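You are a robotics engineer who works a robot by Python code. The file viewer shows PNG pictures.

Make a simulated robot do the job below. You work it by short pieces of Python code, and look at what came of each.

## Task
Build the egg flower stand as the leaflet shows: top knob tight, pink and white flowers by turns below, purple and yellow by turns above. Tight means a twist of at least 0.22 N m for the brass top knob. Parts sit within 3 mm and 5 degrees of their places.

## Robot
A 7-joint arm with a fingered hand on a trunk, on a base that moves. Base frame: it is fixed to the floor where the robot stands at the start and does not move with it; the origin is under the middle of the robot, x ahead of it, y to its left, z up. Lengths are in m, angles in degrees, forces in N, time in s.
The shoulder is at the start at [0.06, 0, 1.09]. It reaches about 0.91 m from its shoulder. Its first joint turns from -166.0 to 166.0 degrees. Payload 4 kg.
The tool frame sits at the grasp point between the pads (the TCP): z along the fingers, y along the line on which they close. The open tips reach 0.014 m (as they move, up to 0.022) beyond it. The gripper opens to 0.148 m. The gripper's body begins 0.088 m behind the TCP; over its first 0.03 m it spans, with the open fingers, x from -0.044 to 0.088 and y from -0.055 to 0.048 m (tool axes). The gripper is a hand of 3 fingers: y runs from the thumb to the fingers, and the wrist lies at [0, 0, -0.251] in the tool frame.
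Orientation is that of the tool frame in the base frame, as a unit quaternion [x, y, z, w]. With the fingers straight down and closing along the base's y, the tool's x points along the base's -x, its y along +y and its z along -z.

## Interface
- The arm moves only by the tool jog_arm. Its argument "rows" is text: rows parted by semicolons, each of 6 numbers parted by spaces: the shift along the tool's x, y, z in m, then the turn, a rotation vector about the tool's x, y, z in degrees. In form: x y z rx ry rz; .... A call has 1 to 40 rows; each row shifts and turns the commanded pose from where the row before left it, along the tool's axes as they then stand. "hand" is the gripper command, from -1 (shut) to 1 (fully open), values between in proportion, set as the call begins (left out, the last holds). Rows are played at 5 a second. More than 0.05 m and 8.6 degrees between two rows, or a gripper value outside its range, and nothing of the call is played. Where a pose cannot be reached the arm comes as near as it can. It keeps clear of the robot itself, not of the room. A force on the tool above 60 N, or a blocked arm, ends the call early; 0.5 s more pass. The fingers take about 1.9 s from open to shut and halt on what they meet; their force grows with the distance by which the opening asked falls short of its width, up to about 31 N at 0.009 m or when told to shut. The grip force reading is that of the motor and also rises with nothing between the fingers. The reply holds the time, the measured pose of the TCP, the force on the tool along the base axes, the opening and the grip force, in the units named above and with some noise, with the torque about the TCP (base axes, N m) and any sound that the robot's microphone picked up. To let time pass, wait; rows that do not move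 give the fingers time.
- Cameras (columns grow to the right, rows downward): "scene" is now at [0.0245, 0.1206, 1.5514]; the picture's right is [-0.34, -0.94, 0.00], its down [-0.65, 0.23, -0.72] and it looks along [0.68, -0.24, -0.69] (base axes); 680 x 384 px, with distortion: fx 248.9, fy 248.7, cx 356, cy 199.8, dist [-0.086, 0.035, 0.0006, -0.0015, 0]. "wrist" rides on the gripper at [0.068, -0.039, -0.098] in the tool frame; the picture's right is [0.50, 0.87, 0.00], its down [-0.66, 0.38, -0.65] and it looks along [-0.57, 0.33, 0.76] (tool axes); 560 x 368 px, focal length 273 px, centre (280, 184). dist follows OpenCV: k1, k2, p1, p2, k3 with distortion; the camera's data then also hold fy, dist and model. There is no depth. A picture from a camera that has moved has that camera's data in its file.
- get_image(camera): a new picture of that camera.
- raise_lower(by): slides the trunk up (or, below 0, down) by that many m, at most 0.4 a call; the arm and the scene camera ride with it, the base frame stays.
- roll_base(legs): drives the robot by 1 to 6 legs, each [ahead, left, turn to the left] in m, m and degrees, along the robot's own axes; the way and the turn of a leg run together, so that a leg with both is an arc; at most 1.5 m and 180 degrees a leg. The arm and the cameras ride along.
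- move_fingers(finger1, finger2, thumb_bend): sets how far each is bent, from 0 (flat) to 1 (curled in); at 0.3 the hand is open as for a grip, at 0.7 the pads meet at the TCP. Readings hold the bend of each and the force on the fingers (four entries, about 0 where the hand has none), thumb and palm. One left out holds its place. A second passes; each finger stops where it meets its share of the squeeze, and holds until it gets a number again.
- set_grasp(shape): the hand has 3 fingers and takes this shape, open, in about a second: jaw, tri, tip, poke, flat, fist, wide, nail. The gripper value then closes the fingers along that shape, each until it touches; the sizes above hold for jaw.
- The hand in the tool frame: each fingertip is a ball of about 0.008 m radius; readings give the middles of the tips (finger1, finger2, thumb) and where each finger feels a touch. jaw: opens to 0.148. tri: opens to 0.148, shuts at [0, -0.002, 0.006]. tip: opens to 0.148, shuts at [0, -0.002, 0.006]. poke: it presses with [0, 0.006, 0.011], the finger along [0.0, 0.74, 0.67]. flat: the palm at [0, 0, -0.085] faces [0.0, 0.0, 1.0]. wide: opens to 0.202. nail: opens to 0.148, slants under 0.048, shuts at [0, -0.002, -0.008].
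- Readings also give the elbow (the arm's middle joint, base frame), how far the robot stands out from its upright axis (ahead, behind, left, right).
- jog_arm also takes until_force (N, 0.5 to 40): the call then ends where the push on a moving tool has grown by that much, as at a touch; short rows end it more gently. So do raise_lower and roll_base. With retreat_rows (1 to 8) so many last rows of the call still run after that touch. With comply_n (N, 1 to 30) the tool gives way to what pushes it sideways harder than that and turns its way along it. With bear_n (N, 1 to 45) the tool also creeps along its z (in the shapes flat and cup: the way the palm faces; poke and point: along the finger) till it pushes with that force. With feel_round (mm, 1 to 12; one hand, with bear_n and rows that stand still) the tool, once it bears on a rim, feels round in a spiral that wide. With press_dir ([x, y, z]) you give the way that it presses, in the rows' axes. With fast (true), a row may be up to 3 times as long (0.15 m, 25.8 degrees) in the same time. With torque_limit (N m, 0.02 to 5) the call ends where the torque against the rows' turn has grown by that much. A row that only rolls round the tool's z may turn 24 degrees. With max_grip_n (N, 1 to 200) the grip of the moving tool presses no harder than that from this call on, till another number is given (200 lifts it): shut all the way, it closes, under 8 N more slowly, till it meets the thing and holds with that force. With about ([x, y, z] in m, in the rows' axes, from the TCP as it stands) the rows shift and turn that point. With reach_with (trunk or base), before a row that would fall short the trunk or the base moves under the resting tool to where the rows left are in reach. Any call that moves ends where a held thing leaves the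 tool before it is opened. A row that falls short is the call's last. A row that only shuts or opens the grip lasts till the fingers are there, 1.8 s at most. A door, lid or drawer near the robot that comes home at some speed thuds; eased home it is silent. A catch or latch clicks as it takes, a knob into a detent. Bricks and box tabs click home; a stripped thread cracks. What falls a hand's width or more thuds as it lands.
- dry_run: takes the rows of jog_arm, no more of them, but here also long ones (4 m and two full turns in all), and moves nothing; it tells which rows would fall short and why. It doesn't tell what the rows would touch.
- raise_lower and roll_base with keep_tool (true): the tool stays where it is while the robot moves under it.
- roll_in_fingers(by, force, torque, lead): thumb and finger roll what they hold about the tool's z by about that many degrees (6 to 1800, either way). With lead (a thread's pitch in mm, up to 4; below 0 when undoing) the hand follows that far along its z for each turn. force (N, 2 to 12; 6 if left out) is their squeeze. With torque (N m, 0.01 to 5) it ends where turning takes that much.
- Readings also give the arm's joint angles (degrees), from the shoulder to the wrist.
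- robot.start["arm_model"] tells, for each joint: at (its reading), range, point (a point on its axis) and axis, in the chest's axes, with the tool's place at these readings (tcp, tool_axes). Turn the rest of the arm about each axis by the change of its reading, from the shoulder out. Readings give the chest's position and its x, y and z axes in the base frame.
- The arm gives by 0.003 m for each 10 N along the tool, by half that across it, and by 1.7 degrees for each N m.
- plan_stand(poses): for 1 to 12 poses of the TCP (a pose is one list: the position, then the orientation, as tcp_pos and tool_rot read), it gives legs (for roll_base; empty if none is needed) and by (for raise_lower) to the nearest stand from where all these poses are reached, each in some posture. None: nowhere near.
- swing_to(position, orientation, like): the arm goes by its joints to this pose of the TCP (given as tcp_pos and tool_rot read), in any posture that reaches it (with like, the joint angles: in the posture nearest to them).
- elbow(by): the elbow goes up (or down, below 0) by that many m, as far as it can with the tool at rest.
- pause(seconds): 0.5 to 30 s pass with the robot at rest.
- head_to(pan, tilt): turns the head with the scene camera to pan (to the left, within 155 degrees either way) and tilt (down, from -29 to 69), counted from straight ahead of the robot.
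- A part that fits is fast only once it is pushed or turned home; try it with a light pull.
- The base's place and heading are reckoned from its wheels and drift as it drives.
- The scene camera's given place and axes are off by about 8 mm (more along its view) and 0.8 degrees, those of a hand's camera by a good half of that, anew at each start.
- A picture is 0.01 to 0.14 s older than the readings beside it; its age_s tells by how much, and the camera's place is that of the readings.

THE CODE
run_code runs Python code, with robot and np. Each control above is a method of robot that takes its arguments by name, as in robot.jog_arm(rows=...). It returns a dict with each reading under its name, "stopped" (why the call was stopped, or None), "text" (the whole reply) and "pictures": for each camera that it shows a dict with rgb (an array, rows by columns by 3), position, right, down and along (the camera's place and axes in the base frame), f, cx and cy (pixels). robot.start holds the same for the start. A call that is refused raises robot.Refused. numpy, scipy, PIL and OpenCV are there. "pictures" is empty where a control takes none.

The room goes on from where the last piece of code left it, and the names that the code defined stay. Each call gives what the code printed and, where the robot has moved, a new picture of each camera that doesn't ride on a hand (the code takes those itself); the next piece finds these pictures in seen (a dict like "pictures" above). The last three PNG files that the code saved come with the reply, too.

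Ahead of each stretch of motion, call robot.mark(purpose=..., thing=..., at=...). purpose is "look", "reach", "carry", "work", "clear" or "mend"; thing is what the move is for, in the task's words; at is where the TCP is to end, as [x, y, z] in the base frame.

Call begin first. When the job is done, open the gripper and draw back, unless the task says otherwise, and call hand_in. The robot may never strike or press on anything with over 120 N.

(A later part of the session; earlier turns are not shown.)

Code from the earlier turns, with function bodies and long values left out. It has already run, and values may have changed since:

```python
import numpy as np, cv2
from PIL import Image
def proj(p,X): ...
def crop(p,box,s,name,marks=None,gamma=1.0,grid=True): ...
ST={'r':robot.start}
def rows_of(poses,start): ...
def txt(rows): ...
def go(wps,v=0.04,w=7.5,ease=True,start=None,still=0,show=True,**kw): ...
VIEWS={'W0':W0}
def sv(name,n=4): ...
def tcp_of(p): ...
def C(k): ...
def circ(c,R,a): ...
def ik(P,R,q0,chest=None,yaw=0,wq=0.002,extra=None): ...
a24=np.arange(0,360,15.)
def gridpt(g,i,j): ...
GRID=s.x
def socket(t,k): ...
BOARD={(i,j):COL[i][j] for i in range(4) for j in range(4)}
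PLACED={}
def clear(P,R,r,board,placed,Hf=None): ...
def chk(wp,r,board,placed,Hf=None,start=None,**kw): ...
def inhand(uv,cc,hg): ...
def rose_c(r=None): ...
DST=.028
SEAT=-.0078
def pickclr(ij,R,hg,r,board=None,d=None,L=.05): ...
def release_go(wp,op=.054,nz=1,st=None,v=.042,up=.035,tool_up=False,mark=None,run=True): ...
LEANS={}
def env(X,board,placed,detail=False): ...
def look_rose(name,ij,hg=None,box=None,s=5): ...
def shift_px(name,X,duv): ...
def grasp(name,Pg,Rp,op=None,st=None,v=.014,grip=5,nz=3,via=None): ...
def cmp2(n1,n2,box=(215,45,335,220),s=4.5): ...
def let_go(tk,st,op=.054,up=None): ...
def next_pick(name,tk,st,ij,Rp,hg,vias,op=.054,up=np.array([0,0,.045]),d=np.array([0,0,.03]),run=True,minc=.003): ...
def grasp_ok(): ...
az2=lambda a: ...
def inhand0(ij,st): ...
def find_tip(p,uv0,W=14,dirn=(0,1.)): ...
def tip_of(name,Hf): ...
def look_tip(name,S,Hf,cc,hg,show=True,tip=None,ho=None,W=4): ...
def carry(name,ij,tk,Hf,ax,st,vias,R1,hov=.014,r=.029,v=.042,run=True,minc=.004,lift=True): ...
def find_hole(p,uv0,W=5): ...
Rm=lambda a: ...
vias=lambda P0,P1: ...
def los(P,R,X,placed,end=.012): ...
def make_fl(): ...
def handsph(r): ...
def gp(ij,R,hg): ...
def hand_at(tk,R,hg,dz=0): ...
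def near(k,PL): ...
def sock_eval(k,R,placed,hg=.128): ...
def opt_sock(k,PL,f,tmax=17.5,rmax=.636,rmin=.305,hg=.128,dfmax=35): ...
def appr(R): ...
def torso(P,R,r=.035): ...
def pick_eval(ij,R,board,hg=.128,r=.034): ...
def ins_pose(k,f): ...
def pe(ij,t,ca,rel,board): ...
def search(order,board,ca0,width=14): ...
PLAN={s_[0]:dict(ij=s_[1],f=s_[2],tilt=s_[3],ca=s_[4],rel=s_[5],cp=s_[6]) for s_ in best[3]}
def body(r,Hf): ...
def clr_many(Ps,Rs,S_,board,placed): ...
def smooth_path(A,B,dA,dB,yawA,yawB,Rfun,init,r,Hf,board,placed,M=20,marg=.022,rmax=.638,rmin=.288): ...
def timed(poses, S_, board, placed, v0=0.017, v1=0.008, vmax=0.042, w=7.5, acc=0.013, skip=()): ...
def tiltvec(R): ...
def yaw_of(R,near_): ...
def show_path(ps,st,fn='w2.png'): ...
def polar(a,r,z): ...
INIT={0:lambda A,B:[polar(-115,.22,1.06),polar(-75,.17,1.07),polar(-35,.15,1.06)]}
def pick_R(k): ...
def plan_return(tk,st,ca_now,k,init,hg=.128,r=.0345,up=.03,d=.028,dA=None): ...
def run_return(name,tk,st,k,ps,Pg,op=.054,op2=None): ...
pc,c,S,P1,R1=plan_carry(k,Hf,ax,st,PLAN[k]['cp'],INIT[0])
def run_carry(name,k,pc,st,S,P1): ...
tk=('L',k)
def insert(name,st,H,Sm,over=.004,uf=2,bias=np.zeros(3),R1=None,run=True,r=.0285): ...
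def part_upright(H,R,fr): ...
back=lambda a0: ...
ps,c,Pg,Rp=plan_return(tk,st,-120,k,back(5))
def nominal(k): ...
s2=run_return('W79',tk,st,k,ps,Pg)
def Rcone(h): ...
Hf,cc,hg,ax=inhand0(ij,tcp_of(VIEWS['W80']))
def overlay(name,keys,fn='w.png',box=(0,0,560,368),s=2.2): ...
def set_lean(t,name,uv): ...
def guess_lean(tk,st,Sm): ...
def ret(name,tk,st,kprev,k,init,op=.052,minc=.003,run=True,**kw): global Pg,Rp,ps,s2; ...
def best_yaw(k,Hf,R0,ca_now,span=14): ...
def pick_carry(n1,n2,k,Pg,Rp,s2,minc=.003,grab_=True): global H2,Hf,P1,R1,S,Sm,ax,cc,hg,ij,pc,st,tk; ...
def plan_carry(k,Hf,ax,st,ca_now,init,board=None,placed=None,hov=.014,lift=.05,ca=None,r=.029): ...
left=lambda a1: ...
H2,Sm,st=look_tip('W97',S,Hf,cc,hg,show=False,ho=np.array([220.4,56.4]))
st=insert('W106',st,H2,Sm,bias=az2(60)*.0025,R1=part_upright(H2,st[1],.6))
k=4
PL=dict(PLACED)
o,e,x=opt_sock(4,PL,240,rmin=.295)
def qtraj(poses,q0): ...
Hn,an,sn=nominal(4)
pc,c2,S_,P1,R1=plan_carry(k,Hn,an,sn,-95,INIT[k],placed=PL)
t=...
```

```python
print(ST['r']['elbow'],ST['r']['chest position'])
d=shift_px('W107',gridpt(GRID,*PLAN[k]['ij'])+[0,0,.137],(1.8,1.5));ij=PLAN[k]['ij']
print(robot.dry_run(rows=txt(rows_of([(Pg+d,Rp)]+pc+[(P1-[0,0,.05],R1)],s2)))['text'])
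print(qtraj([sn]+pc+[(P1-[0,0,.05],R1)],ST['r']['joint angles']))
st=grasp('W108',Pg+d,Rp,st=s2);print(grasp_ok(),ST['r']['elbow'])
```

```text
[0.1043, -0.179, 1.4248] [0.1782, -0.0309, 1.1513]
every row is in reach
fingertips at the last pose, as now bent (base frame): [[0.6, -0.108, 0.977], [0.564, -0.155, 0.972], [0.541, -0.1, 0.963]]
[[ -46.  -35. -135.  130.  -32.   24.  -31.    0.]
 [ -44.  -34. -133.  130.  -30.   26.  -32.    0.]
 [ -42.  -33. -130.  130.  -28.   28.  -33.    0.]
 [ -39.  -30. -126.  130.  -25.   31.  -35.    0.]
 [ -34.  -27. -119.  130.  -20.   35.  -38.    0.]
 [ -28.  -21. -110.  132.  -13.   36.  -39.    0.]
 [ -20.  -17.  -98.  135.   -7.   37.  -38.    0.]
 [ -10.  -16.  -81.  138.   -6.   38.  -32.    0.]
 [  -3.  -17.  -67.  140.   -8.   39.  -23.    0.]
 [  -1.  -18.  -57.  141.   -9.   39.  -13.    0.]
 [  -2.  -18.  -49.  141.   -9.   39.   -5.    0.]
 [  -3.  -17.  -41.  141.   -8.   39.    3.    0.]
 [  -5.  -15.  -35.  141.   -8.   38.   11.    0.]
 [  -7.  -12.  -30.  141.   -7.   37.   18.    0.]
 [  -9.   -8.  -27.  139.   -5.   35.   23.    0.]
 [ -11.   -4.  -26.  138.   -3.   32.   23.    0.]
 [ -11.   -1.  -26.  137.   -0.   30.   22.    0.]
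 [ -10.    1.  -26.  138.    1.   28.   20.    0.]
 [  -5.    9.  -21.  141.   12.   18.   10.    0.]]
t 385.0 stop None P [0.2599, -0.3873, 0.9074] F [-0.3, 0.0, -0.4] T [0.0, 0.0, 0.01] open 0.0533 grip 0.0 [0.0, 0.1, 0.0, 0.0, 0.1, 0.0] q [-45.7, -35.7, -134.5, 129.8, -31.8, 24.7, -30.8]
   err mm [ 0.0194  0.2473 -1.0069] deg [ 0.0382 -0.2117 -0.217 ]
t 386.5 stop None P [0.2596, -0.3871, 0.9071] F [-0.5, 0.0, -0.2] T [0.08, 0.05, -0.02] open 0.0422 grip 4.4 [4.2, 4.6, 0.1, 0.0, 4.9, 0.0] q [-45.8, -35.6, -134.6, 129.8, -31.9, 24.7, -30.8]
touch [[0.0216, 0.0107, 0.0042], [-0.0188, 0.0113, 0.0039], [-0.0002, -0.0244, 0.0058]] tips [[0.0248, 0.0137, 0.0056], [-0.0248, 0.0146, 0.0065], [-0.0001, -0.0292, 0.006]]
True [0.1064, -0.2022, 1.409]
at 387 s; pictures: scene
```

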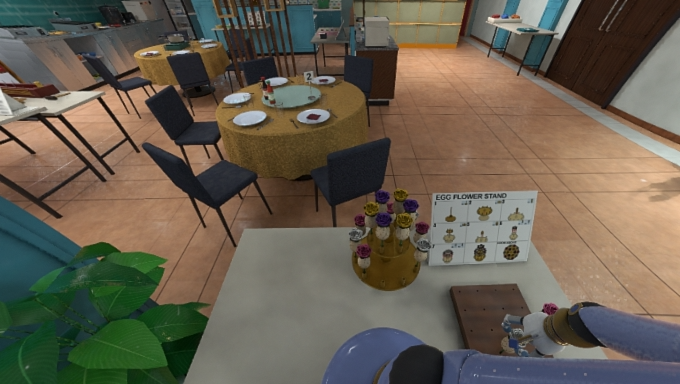

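```python
print(ST['r']['robot x, y, heading'])
pick_carry('W108','W109',k,Pg,Rp,s2,grab_=False)
```

```text
[0.1781, -0.029, -0.3]
dR 0.0008 h [0.1325 0.13   0.1226] lean [0.0328 0.0068]
yaw 2.0 (('U', 2), np.float64(6.0), ('L', 3), np.float64(6.2))
rows 15 len 0.49 reach 0.288-0.350 least clearance mm: [(('U', 2), np.float64(8.7), 'at 1.00'), ('stand', np.float64(11.8), 'at 1.00'), ('torso', np.float64(22.0), 'at 0.21'), (('U', 3), np.float64(23.1), 'at 1.00')]
[-13.4088   2.5627] every row is in reach
t 390.3 stop None P [0.5682, -0.122, 1.0257] F [0.2, -0.3, -1.0] T [0.01, 0.02, -0.01] open 0.0407 grip 5.5 [3.8, 3.9, 0.1, 0.1, 4.9, 0.1] q [-4.9, 0.8, -21.9, 137.7, 3.4, 28.1, 14.6]
   err mm [ 0.9853  1.0541 -1.3626] deg [-0.1929  0.2206  0.5177] [[0.0204, 0.0107, 0.0034], [-0.0186, 0.0111, 0.005], [0.0008, -0.0245, 0.0059]] elbow [0.2778, -0.0372, 1.491]
W109 tip [238.735   59.5622] hole [231.985   56.3851] 3.53 socket-model mm [-0.9934 -0.5491  0.    ] tip-socket mm [ 4.6494  1.2861 13.0628] tip-model [ 3.656   0.737  13.0628] axis [-0.0429  0.0055  0.9991]
at 390 s; pictures: scene, w2.png, w.png, w3.png
```

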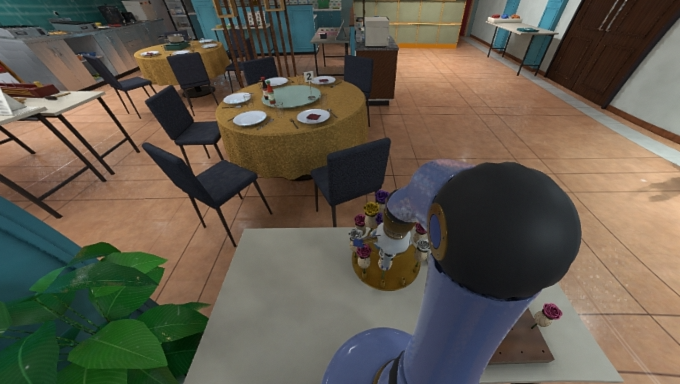

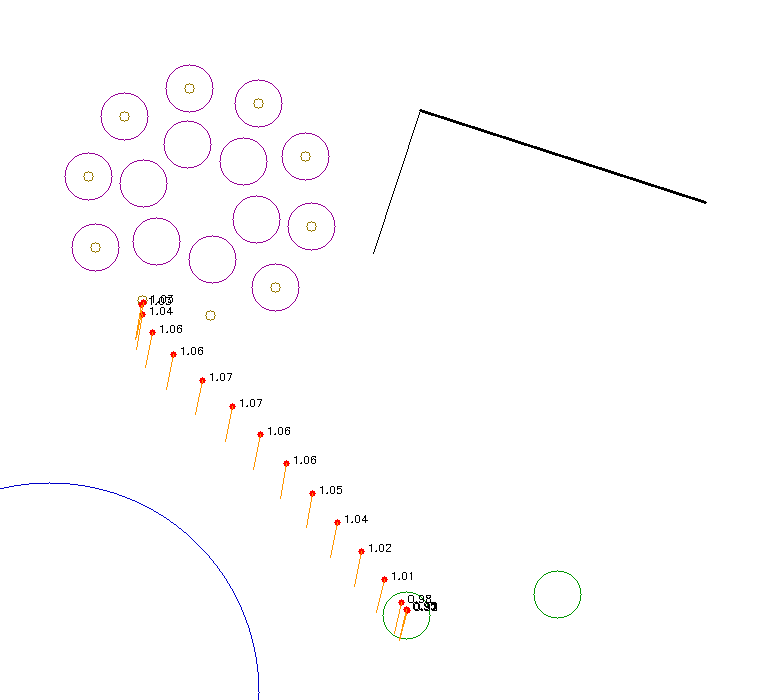

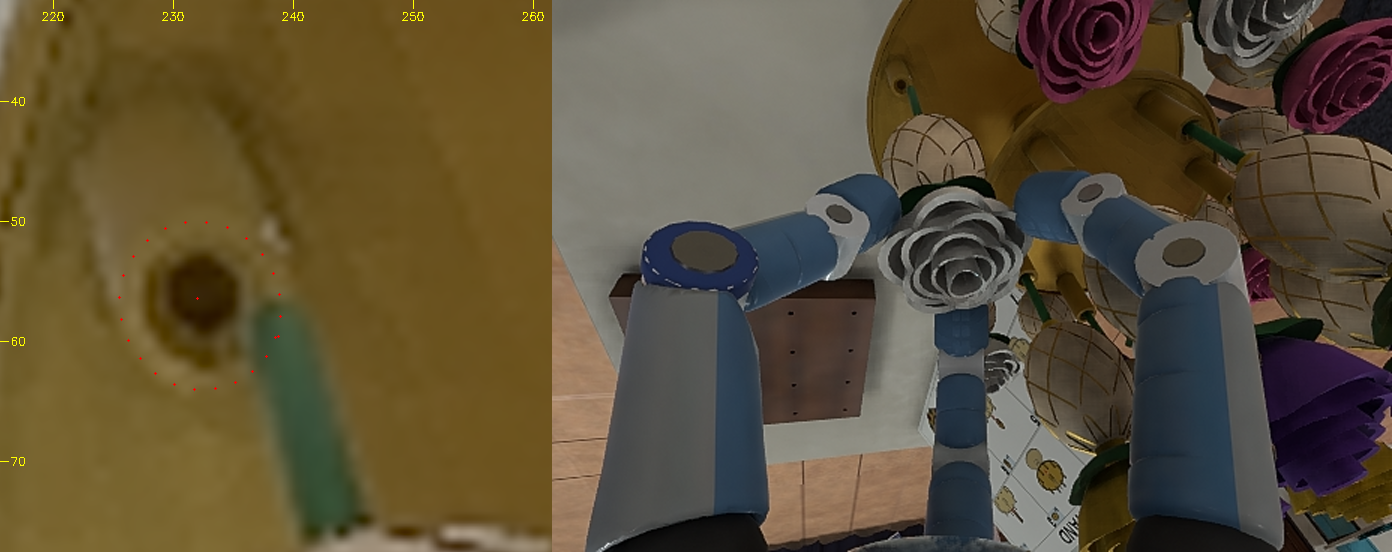

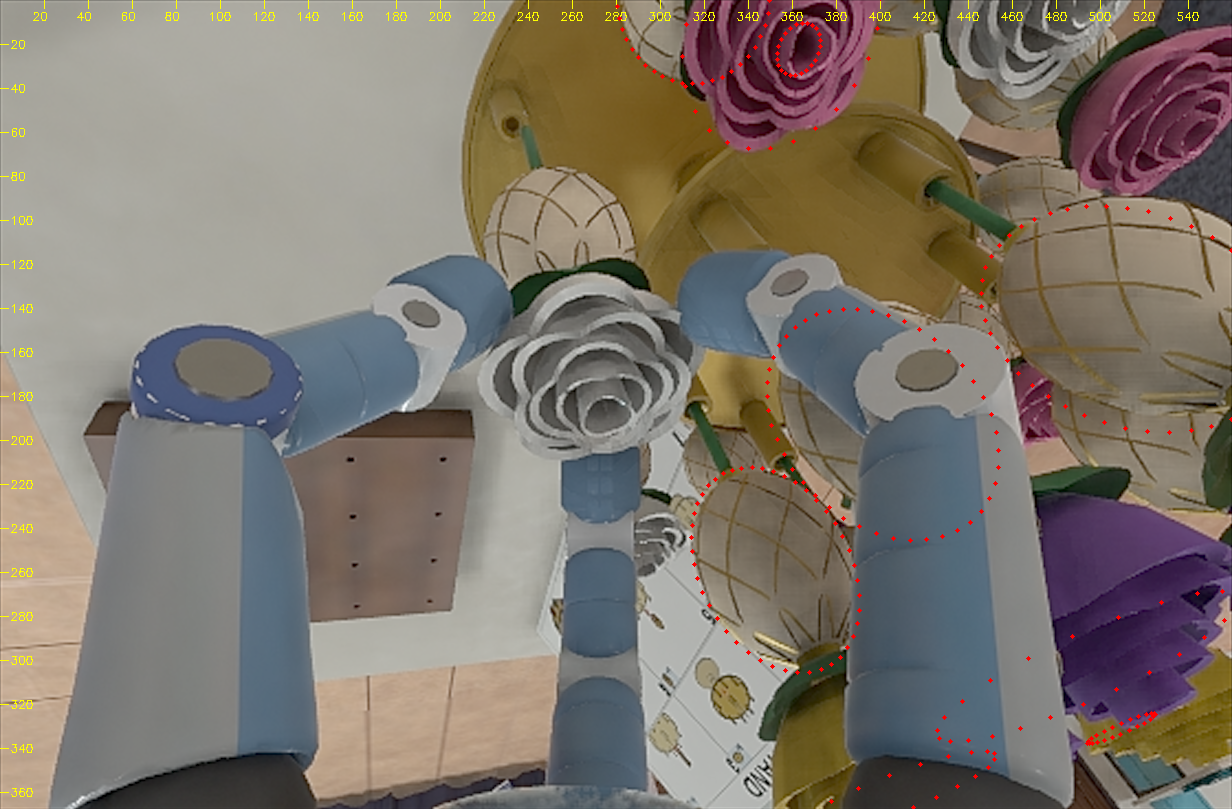

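```python
LEANS[('U',2)]=np.array([.022,-.003])
H2,Sm,st=look_tip('W109',S,Hf,cc,hg,show=False,ho=np.array([232.3,56.2]))
bias=az2(90)*.003
insert('W110',st,H2,Sm,bias=bias,R1=part_upright(H2,st[1],.45),run=False)
pp=insert('W110',st,H2,Sm,bias=bias,R1=part_upright(H2,st[1],.45),run=False);t=robot.dry_run(rows=txt(rows_of(pp,st)))['text'];print(t)
if t.startswith('every'):
    st=insert('W110',st,H2,Sm,bias=bias,R1=part_upright(H2,st[1],.45));cmp2('W109','W110',box=(205,30,325,220))
```

```text
W109 tip [238.735   59.5622] hole [232.3  56.2] 0 socket-model mm [-0.6729 -0.4301  0.    ] tip-socket mm [ 4.3289  1.1671 13.0628] tip-model [ 3.656   0.737  13.0628] axis [-0.0429  0.0055  0.9991]
hand clearance on the way in [(('L', 3), np.float64(4.6), 11), (('U', 2), np.float64(12.0), 3), (('U', 3), np.float64(22.8), 6)]
hand clearance on the way in [(('L', 3), np.float64(4.6), 11), (('U', 2), np.float64(12.0), 3), (('U', 3), np.float64(22.8), 6)]
every row is in reach
fingertips at the last pose, as now bent (base frame): [[0.595, -0.108, 0.972], [0.569, -0.149, 0.968], [0.547, -0.105, 0.961]]
hand clearance on the way in [(('L', 3), np.float64(4.6), 11), (('U', 2), np.float64(12.0), 3), (('U', 3), np.float64(22.8), 6)]
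t 393.4 stop stopped in row 12: the force on the tool changed by as much as was asked; the commanded pose now lies on the row's line, as far along as the tool got P [0.5697, -0.1217, 0.978] F [-0.1, 0.6, -0.2] T [0.0, 0.03, 0.02] open 0.0418 grip 5.0 [3.2, 3.4, 0.0, 0.1, 4.2, 0.1] q [-2.1, 9.4, -19.7, 139.1, 13.1, 20.3, 6.0]
h0-socket mm [ 2.149   3.3113 -6.6805] (seated: -7.8) rose offset [-0.5851  2.9597] [[0.0198, 0.0111, 0.0029], [-0.0185, 0.0093, 0.0043], [0.0006, -0.0226, 0.0046]]
at 393 s; pictures: scene, w.png
```

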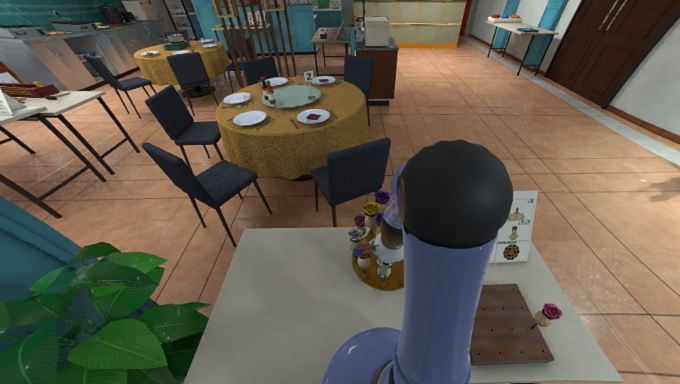

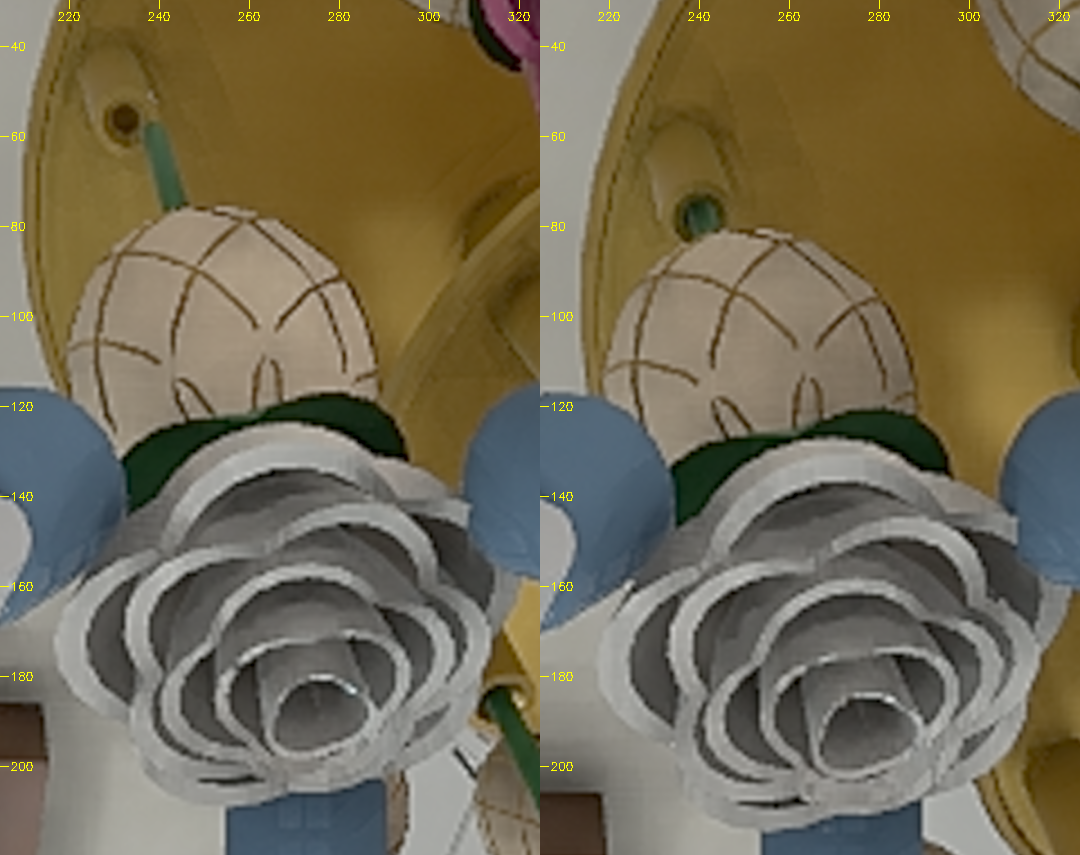

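```python
guess_lean(tk,st,Sm);k=5;PL=dict(PLACED);PL[tk]='x';print(LEANS)
o,e,x=opt_sock(5,PL,240,rmin=.30);print(x,e)
PLAN[5].update(tilt=o[0],ca=(o[2]+255)%360-255,rel=o[1]-o[2],cp=-85);print(PLAN[5])
INIT[5]=lambda A,B:[A+[.01,.01,.07],np.array([.40,-.36,1.08]),polar(200,.18,1.08)]
Hn,an,sn=nominal(5)
pc,c2,S_,P1,R1=plan_carry(k,Hn,an,sn,PLAN[5]['cp'],INIT[k],placed=PL);show_path(pc,sn,'w3.png')
print([clear(st[0],st[1],op/2+.008,{},PLACED) for op in(.05,.052,.054)])
ret('W111',tk,st,4,5,lambda A,B:[A+[-.02,-.01,.05],polar(200,.2,1.08),np.array([.37,-.4,1.04]),B+[.0,.01,.05]],op=.050,minc=.002,run=False)
print(qtraj(ps+[sn]+pc+[(P1-[0,0,.05],R1)],ST['r']['joint angles'])[::2])
```

```text
{('U', 0): array([-0.029 , -0.0117]), ('U', 4): array([0.0197, 0.0195]), ('U', 5): array([ 0.0101, -0.0275]), ('U', 1): array([-0.0262,  0.0262]), ('U', 3): array([-0.007 ,  0.0318]), ('L', 0): array([ 0.0391, -0.0122]), ('L', 9): array([0.0192, 0.0045]), ('L', 8): array([ 0.0225, -0.0085]), ('L', 7): array([ 0.0147, -0.0189]), ('L', 6): array([ 0.0032, -0.0238]), ('L', 1): array([ 0.0232, -0.006 ]), ('L', 2): array([0.0214, 0.0108]), ('L', 3): array([0.0154, 0.0184]), ('U', 2): array([ 0.022, -0.003]), ('L', 4): array([-0.0047,  0.0235])}
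[17.3968 -0.3502 -0.1158] ((np.float64(0.011835696980455513), ('L', 4), 1), (np.float64(0.002855604512684613), ('L', 6), 14), np.float64(0.317113761838871), np.float64(0.302362820844662))
{'ij': (2, 3), 'f': 240, 'tilt': np.float64(17.396791791154797), 'ca': np.float64(-54.77875827358184), 'rel': np.float64(239.76557249328283), 'cp': -85}
rows 15 len 0.51 reach 0.313-0.479 least clearance mm: [('stand', np.float64(11.8), 'at 1.00'), (('U', 3), np.float64(13.8), 'at 1.00'), ('table', np.float64(26.1), 'at 0.00'), (('L', 4), np.float64(30.6), 'at 0.99')]
[(np.float64(0.004372330581858269), ('L', 3), 2), (np.float64(0.0037124640071198953), ('L', 3), 2), (np.float64(0.003083252101195524), ('L', 3), 2)]
rows 17 len 0.58 reach 0.292-0.475 least clearance mm: [(('L', 4), np.float64(0.1), 'at 0.03'), (('L', 3), np.float64(4.4), 'at 0.00'), ((2, 3), np.float64(5.6), 'at 1.00'), (('U', 2), np.float64(13.3), 'at 0.02')]
every row is in reach 0.004372330581858269
[[  -4.    7.  -21.  139.    9.   23.   10.    0.]
 [  -1.   -5.  -24.  140.    2.   33.    9.    0.]
 [   4.   -8.  -36.  141.    3.   35.  -11.    0.]
 [   9.   -3.  -48.  138.   11.   35.  -36.    0.]
 [  23.    7.  -52.  133.   28.   38.  -67.    0.]
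 [  40.   19.  -47.  124.   41.   42.  -89.    0.]
 [  55.   30.  -42.  113.   49.   47. -101.    0.]
 [  63.   39.  -38.  104.   53.   50. -107.    0.]
 [  66.   43.  -37.  102.   55.   49. -108.    0.]
 [  66.   45.  -35.  101.   57.   47. -110.    0.]
 [  65.   42.  -38.  101.   54.   50. -106.    0.]
 [  58.   32.  -41.  107.   48.   52. -103.    0.]
 [  48.   20.  -42.  118.   42.   48. -100.    0.]
 [  37.    9.  -40.  127.   33.   43.  -90.    0.]
 [  29.    0.  -34.  133.   24.   40.  -76.    0.]
 [  22.   -4.  -25.  136.   19.   37.  -63.    0.]
 [  17.   -1.  -20.  136.   21.   33.  -58.    0.]
 [  17.    3.  -19.  136.   24.   30.  -60.    0.]]
at 393 s; pictures: scene, w3.png, w2.png
```

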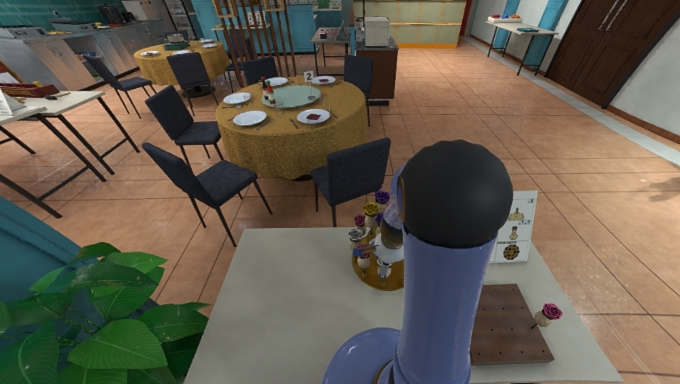

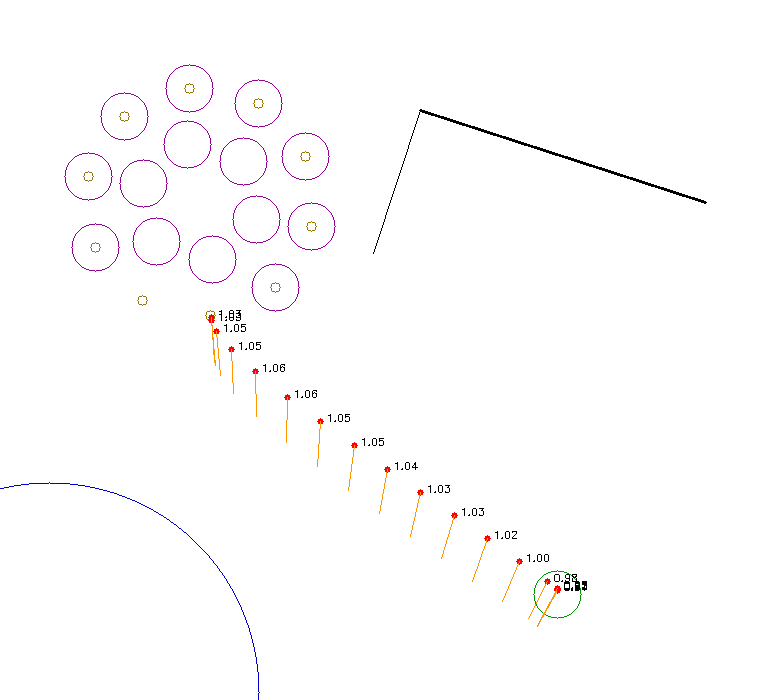

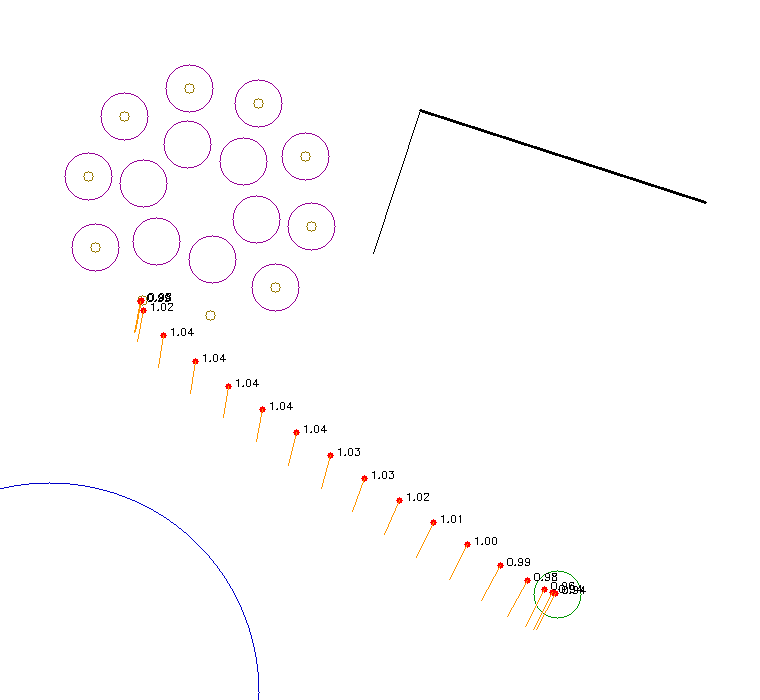

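```python
ret('W111',tk,st,4,5,lambda A,B:[A+[-.02,-.01,.05],polar(200,.2,1.08),np.array([.37,-.4,1.04]),B+[.0,.01,.05]],op=.052,minc=.002)
p=sv('S111');q=C('S111')
m=np.concatenate([proj(q,circ(socket(*t)+np.r_[LEANS[t]*.165,SEAT+.136],.0235,a24)) for t in PLACED])
crop(p,(335,175,445,300),7,'w2.png',gamma=.75,marks=m);
```

```text
rows 17 len 0.58 reach 0.292-0.475 least clearance mm: [(('L', 4), np.float64(1.1), 'at 0.03'), (('L', 3), np.float64(3.7), 'at 0.00'), ((2, 3), np.float64(6.3), 'at 1.00'), (('U', 2), np.float64(13.3), 'at 0.02')]
every row is in reach 0.003712464007119937
t 394.6 stop None P [0.5697, -0.1217, 0.9779] F [-0.3, -0.4, -0.4] T [-0.01, -0.01, 0.01] open 0.0498 grip 0.0 [0.0, 0.1, 0.1, 0.0, 0.0, 0.0] q [-2.1, 9.4, -19.6, 139.2, 13.2, 20.1, 5.8]
t 398.4 stop None P [0.2763, -0.5357, 0.9372] F [0.4, 0.2, -0.5] T [-0.06, 0.01, 0.02] open 0.0507 grip 0.1 [0.0, 0.0, 0.0, 0.0, 0.1, 0.0] q [63.0, 44.9, -40.9, 101.1, 58.4, 51.4, -110.3]
   err mm [-0.2525 -0.1413  1.0029]
to grasp [-3.7991  1.0148 28.9858]
at 398 s; pictures: scene, w.png, w2.png
```

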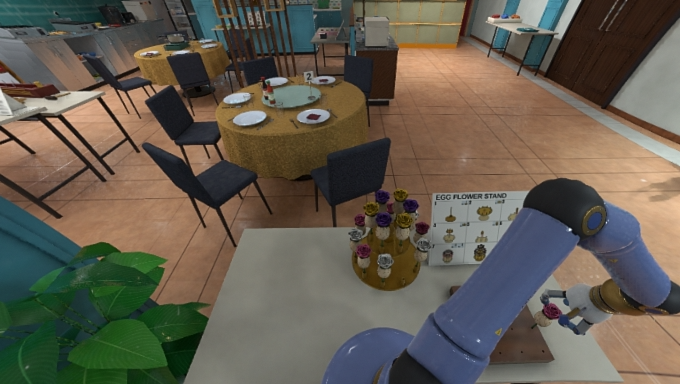

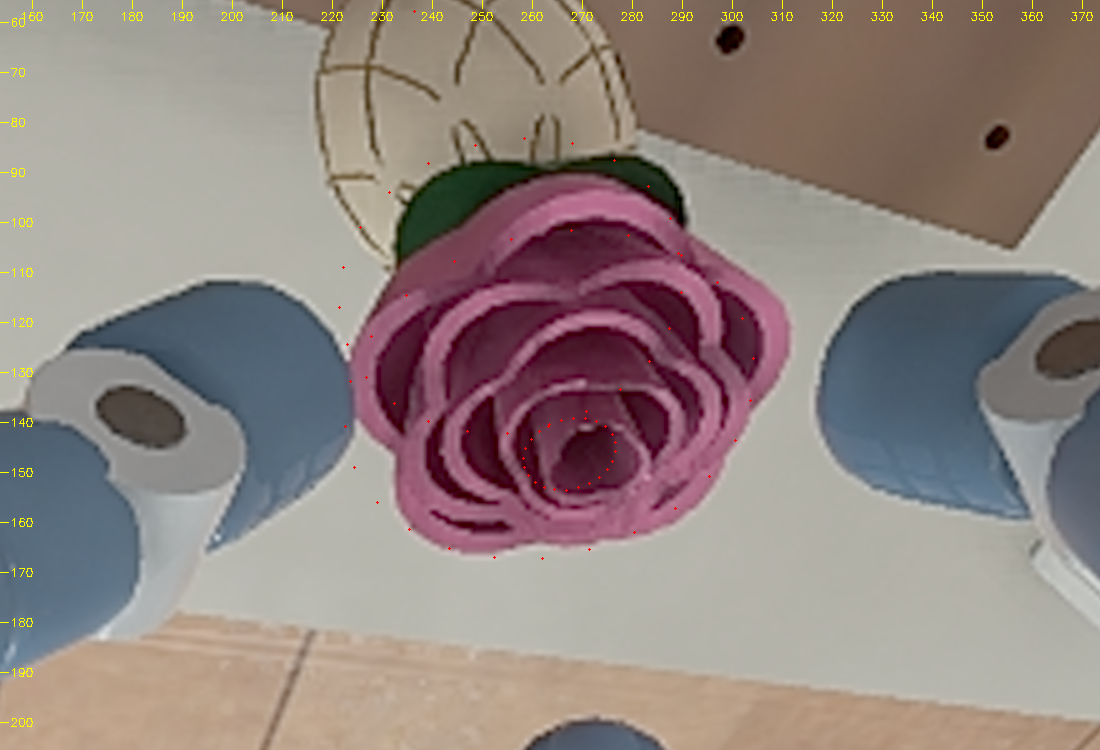

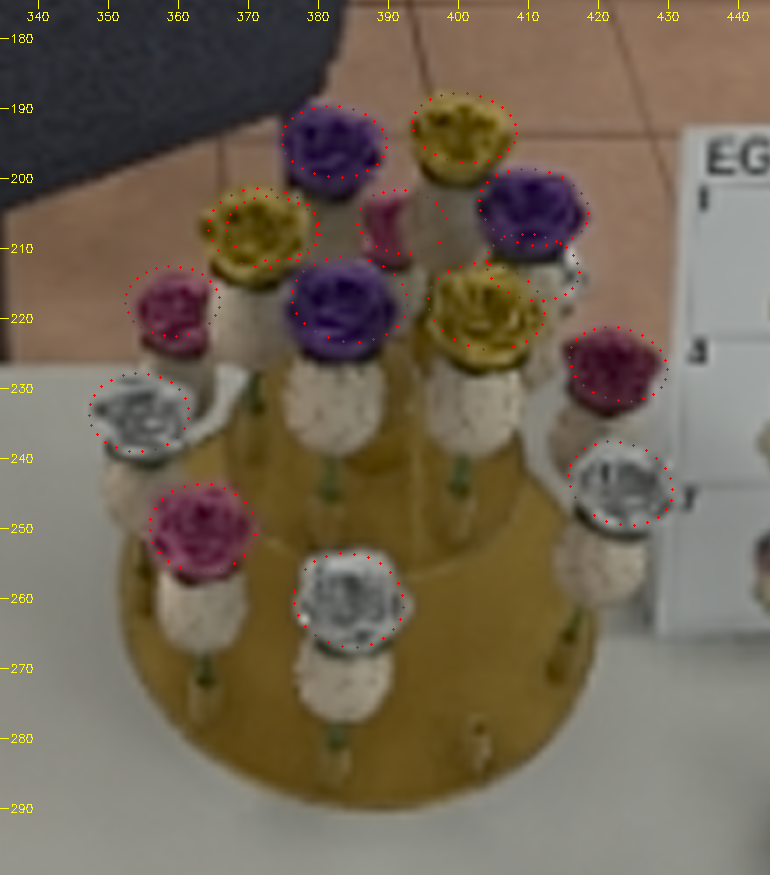

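```python
d=shift_px('W111',gridpt(GRID,*PLAN[k]['ij'])+[0,0,.137],(3.2,1.0))
st=grasp('W112',Pg+d,Rp,op=.056,st=s2)
pick_carry('W112','W113',k,Pg,Rp,s2,grab_=False)
```

```text
t 399.7 stop None P [0.2832, -0.5388, 0.9092] F [0.5, 0.6, -0.4] T [0.02, 0.06, -0.03] open 0.0547 grip 0.0 [0.1, 0.0, 0.1, 0.0, 0.0, 0.0] q [64.3, 47.6, -37.9, 101.2, 61.7, 48.4, -112.3]
   err mm [ 1.4337 -0.5584  0.7334] deg [-0.3689 -0.3159 -0.2453]
t 401.1 stop None P [0.283, -0.5386, 0.9091] F [-1.1, 0.7, 0.6] T [0.02, 0.05, 0.01] open 0.0439 grip 5.2 [4.0, 3.8, 0.0, 0.1, 4.7, 0.0] q [64.3, 47.7, -38.0, 101.3, 61.7, 48.4, -112.3]
touch [[0.0209, 0.0107, 0.0038], [-0.0188, 0.0125, 0.0047], [0.0016, -0.0244, 0.0052]] tips [[0.0249, 0.0146, 0.006], [-0.0243, 0.014, 0.0059], [-0.0004, -0.0297, 0.006]]
dR 0.0003 h [0.1329 0.1333 0.1222] lean [ 0.0529 -0.0012]
yaw 2.0 (('L', 4), np.float64(12.4), ('L', 4), np.float64(3.2))
rows 15 len 0.51 reach 0.312-0.478 least clearance mm: [('stand', np.float64(11.8), 'at 1.00'), (('U', 3), np.float64(13.8), 'at 1.00'), ('table', np.float64(26.1), 'at 0.00'), (('L', 6), np.float64(30.7), 'at 0.99')]
[-18.8024  -2.5593] every row is in reach
t 405.0 stop None P [0.5524, -0.1904, 1.0283] F [-0.2, 0.6, -1.6] T [0.04, 0.01, -0.01] open 0.044 grip 5.7 [4.1, 3.7, 0.1, 0.1, 5.0, 0.0] q [10.9, 2.8, -26.5, 136.5, 29.2, 30.9, -68.3]
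   err mm [0.2983 1.2357 0.0861] deg [0.2114 0.2127 0.2173] [[0.0213, 0.0097, 0.0032], [-0.0198, 0.0118, 0.0037], [0.001, -0.0247, 0.0054]] elbow [0.2842, -0.0555, 1.4868]
W113 tip [233.2558  37.428 ] hole [218.4008  31.14  ] 3.55 socket-model mm [-0.6657 -0.7358  0.    ] tip-socket mm [ 7.7538  6.5181 15.1188] tip-model [ 7.0881  5.7823 15.1188] axis [-0.0696 -0.0366  0.9969]
at 405 s; pictures: scene, w2.png, w.png, w3.png
```

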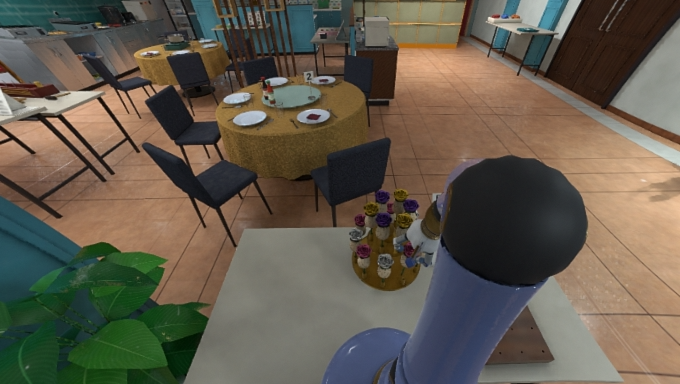

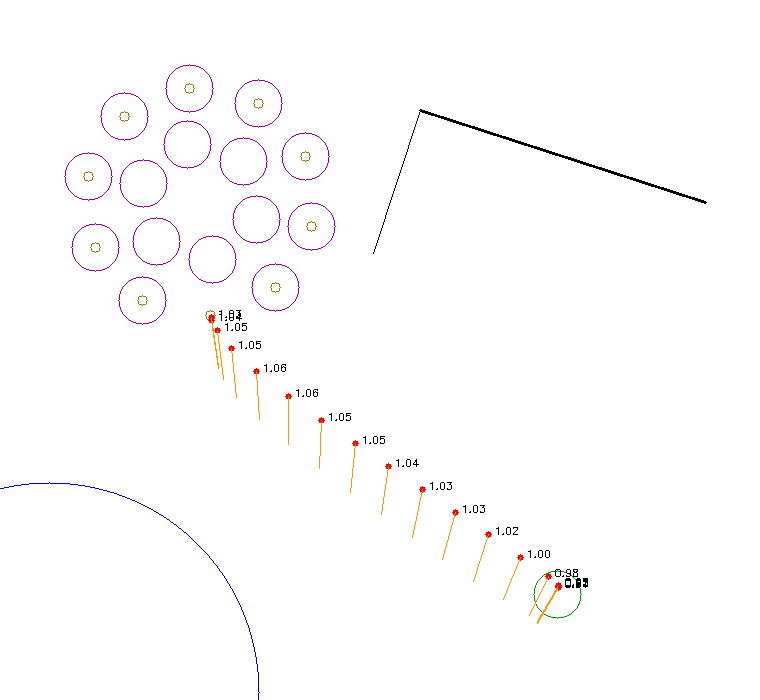

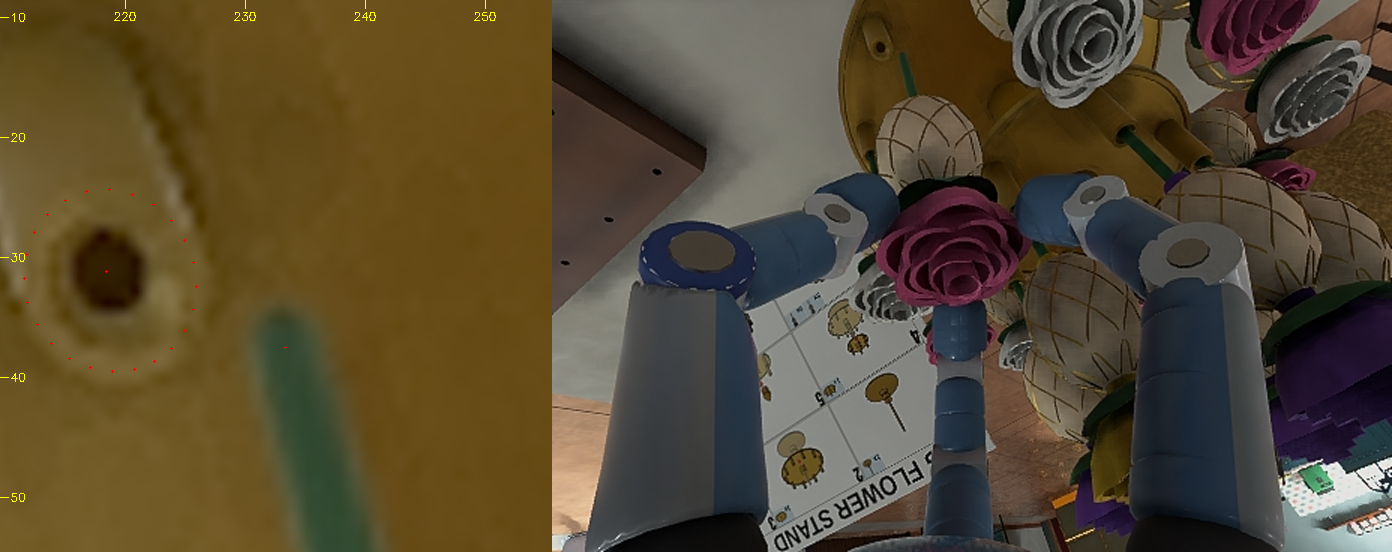

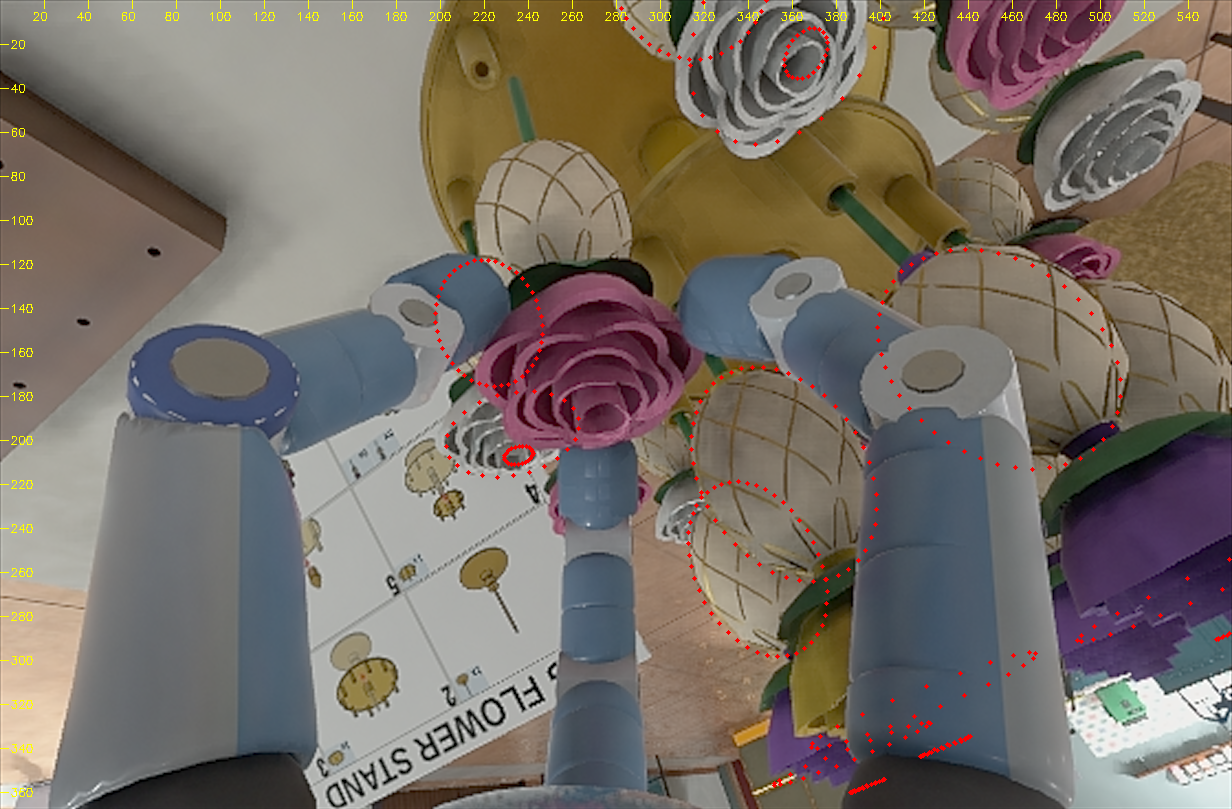

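```python
H2,Sm,st=look_tip('W113',S,Hf,cc,hg,show=False,ho=np.array([218.6,31.1]))
for fr in(.6,.8,1.): insert('x',st,H2,Sm,bias=az2(185)*.001,R1=part_upright(H2,st[1],fr),run=False)
R1=part_upright(H2,st[1],.75);tipT=H2[0]-H2[1][:,2]*DST
P1=Sm+[0,0,.011]-R1@tipT
chk([(P1,R1)],.029,{},PLACED,H2,start=st,v=.005,w=1.7)
go([(P1,R1)],start=st,v=.005,w=1.7)
H2,Sm2,st=look_tip('W114',S,H2,cc,hg)
```

```text
W113 tip [233.2558  37.428 ] hole [218.6  31.1] 0 socket-model mm [-0.5354 -0.6139  0.    ] tip-socket mm [ 7.6235  6.3962 15.1188] tip-model [ 7.0881  5.7823 15.1188] axis [-0.0696 -0.0366  0.9969]
hand clearance on the way in [(('L', 4), np.float64(3.1), 11), (('L', 6), np.float64(3.3), 11), (('U', 3), np.float64(15.1), 8)]
hand clearance on the way in [(('L', 4), np.float64(2.7), 11), (('L', 6), np.float64(3.4), 11), (('U', 3), np.float64(12.5), 7)]
hand clearance on the way in [(('L', 4), np.float64(2.3), 11), (('L', 6), np.float64(3.4), 11), (('U', 3), np.float64(9.6), 6)]
check ((np.float64(0.0088), 'stand', 148, 'row', 2), 'reach', np.float64(0.313), np.float64(0.321))
t 406.0 stop None P [0.554, -0.1938, 1.026] F [-0.3, -0.8, -0.3] T [-0.03, -0.01, -0.01] open 0.0431 grip 4.8 [3.6, 3.3, 0.1, 0.0, 4.9, 0.0] q [9.2, 4.0, -26.2, 135.0, 23.1, 31.1, -61.3]
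   err mm [ 1.4508 -0.6917  1.0621] deg [-0.1925 -0.2024 -0.1841]
W114 tip [230.8006  39.944 ] hole [230.4185  29.3508] 3.36 socket-model mm [-0.575  -0.6734  0.    ] tip-socket mm [ 0.5232 -3.5372 12.2443] tip-model [-0.0518 -4.2107 12.2443] axis [-0.0175  0.0102  0.9998]
at 406 s; pictures: scene, w.png
```

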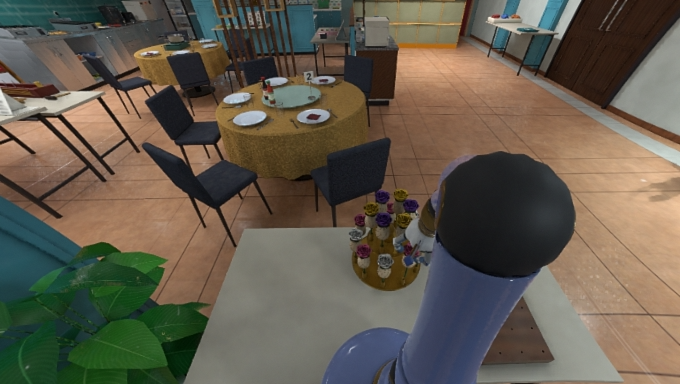

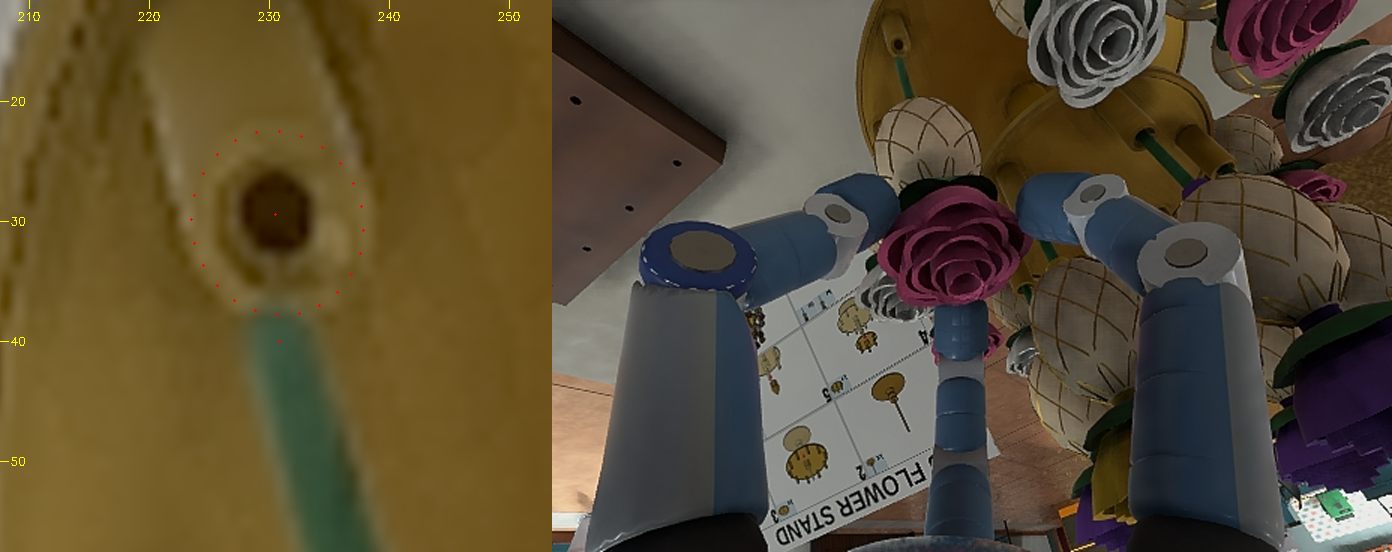

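```python
st=insert('W115',st,H2,Sm2,bias=az2(5)*.001,over=.004);Sm=Sm2;cmp2('W114','W115',box=(205,15,325,215))
print([clear(st[0],st[1],op/2+.008,{},PLACED) for op in(.048,.05,.052)],ST['r']['fingertips'])
```

```text
hand clearance on the way in [(('L', 4), np.float64(2.8), 11), (('L', 6), np.float64(3.4), 11), (('U', 3), np.float64(12.3), 7)]
t 409.0 stop stopped in row 12: the force on the tool changed by as much as was asked; the commanded pose now lies on the row's line, as far along as the tool got P [0.5556, -0.1918, 0.9789] F [-0.7, 0.1, -1.1] T [-0.02, 0.06, 0.02] open 0.0421 grip 4.8 [3.9, 2.9, 0.0, 0.0, 4.4, 0.0] q [13.3, 11.5, -22.0, 137.5, 36.9, 23.7, -74.8]
h0-socket mm [ 1.8002 -1.3138 -7.6713] (seated: -7.8) rose offset [-0.0801  0.0581] [[0.0212, 0.0102, 0.003], [-0.0194, 0.01, 0.0034], [0.0023, -0.0219, 0.0056]]
[(np.float64(0.0027002005616131985), ('L', 4), 3), (np.float64(0.0021131957292285907), ('L', 4), 3), (np.float64(0.0015039160804068558), ('L', 4), 2)] [[0.0249, 0.0135, 0.0057], [-0.0235, 0.0116, 0.0061], [-0.0005, -0.0282, 0.0057]]
at 409 s; pictures: scene, w.png
```

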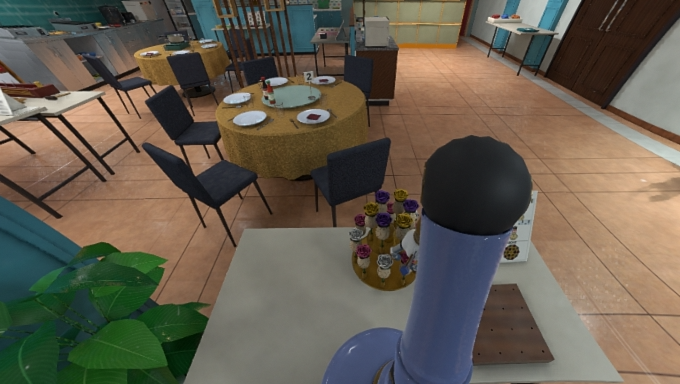

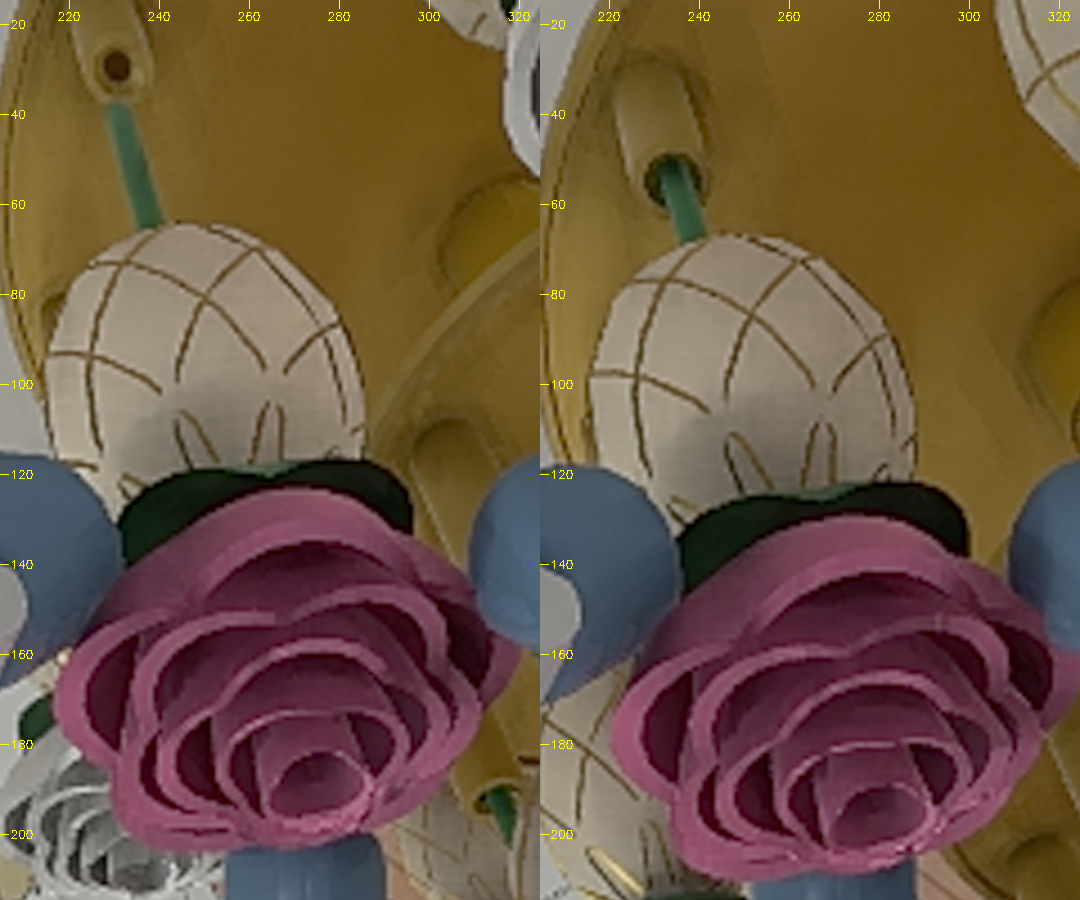

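```python
Image.fromarray(np.hstack([crop(VIEWS[n],(215,50,325,215),3.6,None,gamma=.65) for n in('W112','W114','W115')])).save('w.png')
for n in('W112','W114','W115'): print(n,tcp_of(VIEWS[n])[0])
```

```text
W112 [ 0.2829 -0.5382  0.9088]
W114 [ 0.553  -0.1937  1.0262]
W115 [ 0.5552 -0.1917  0.9783]
at 409 s; pictures: w.png
```

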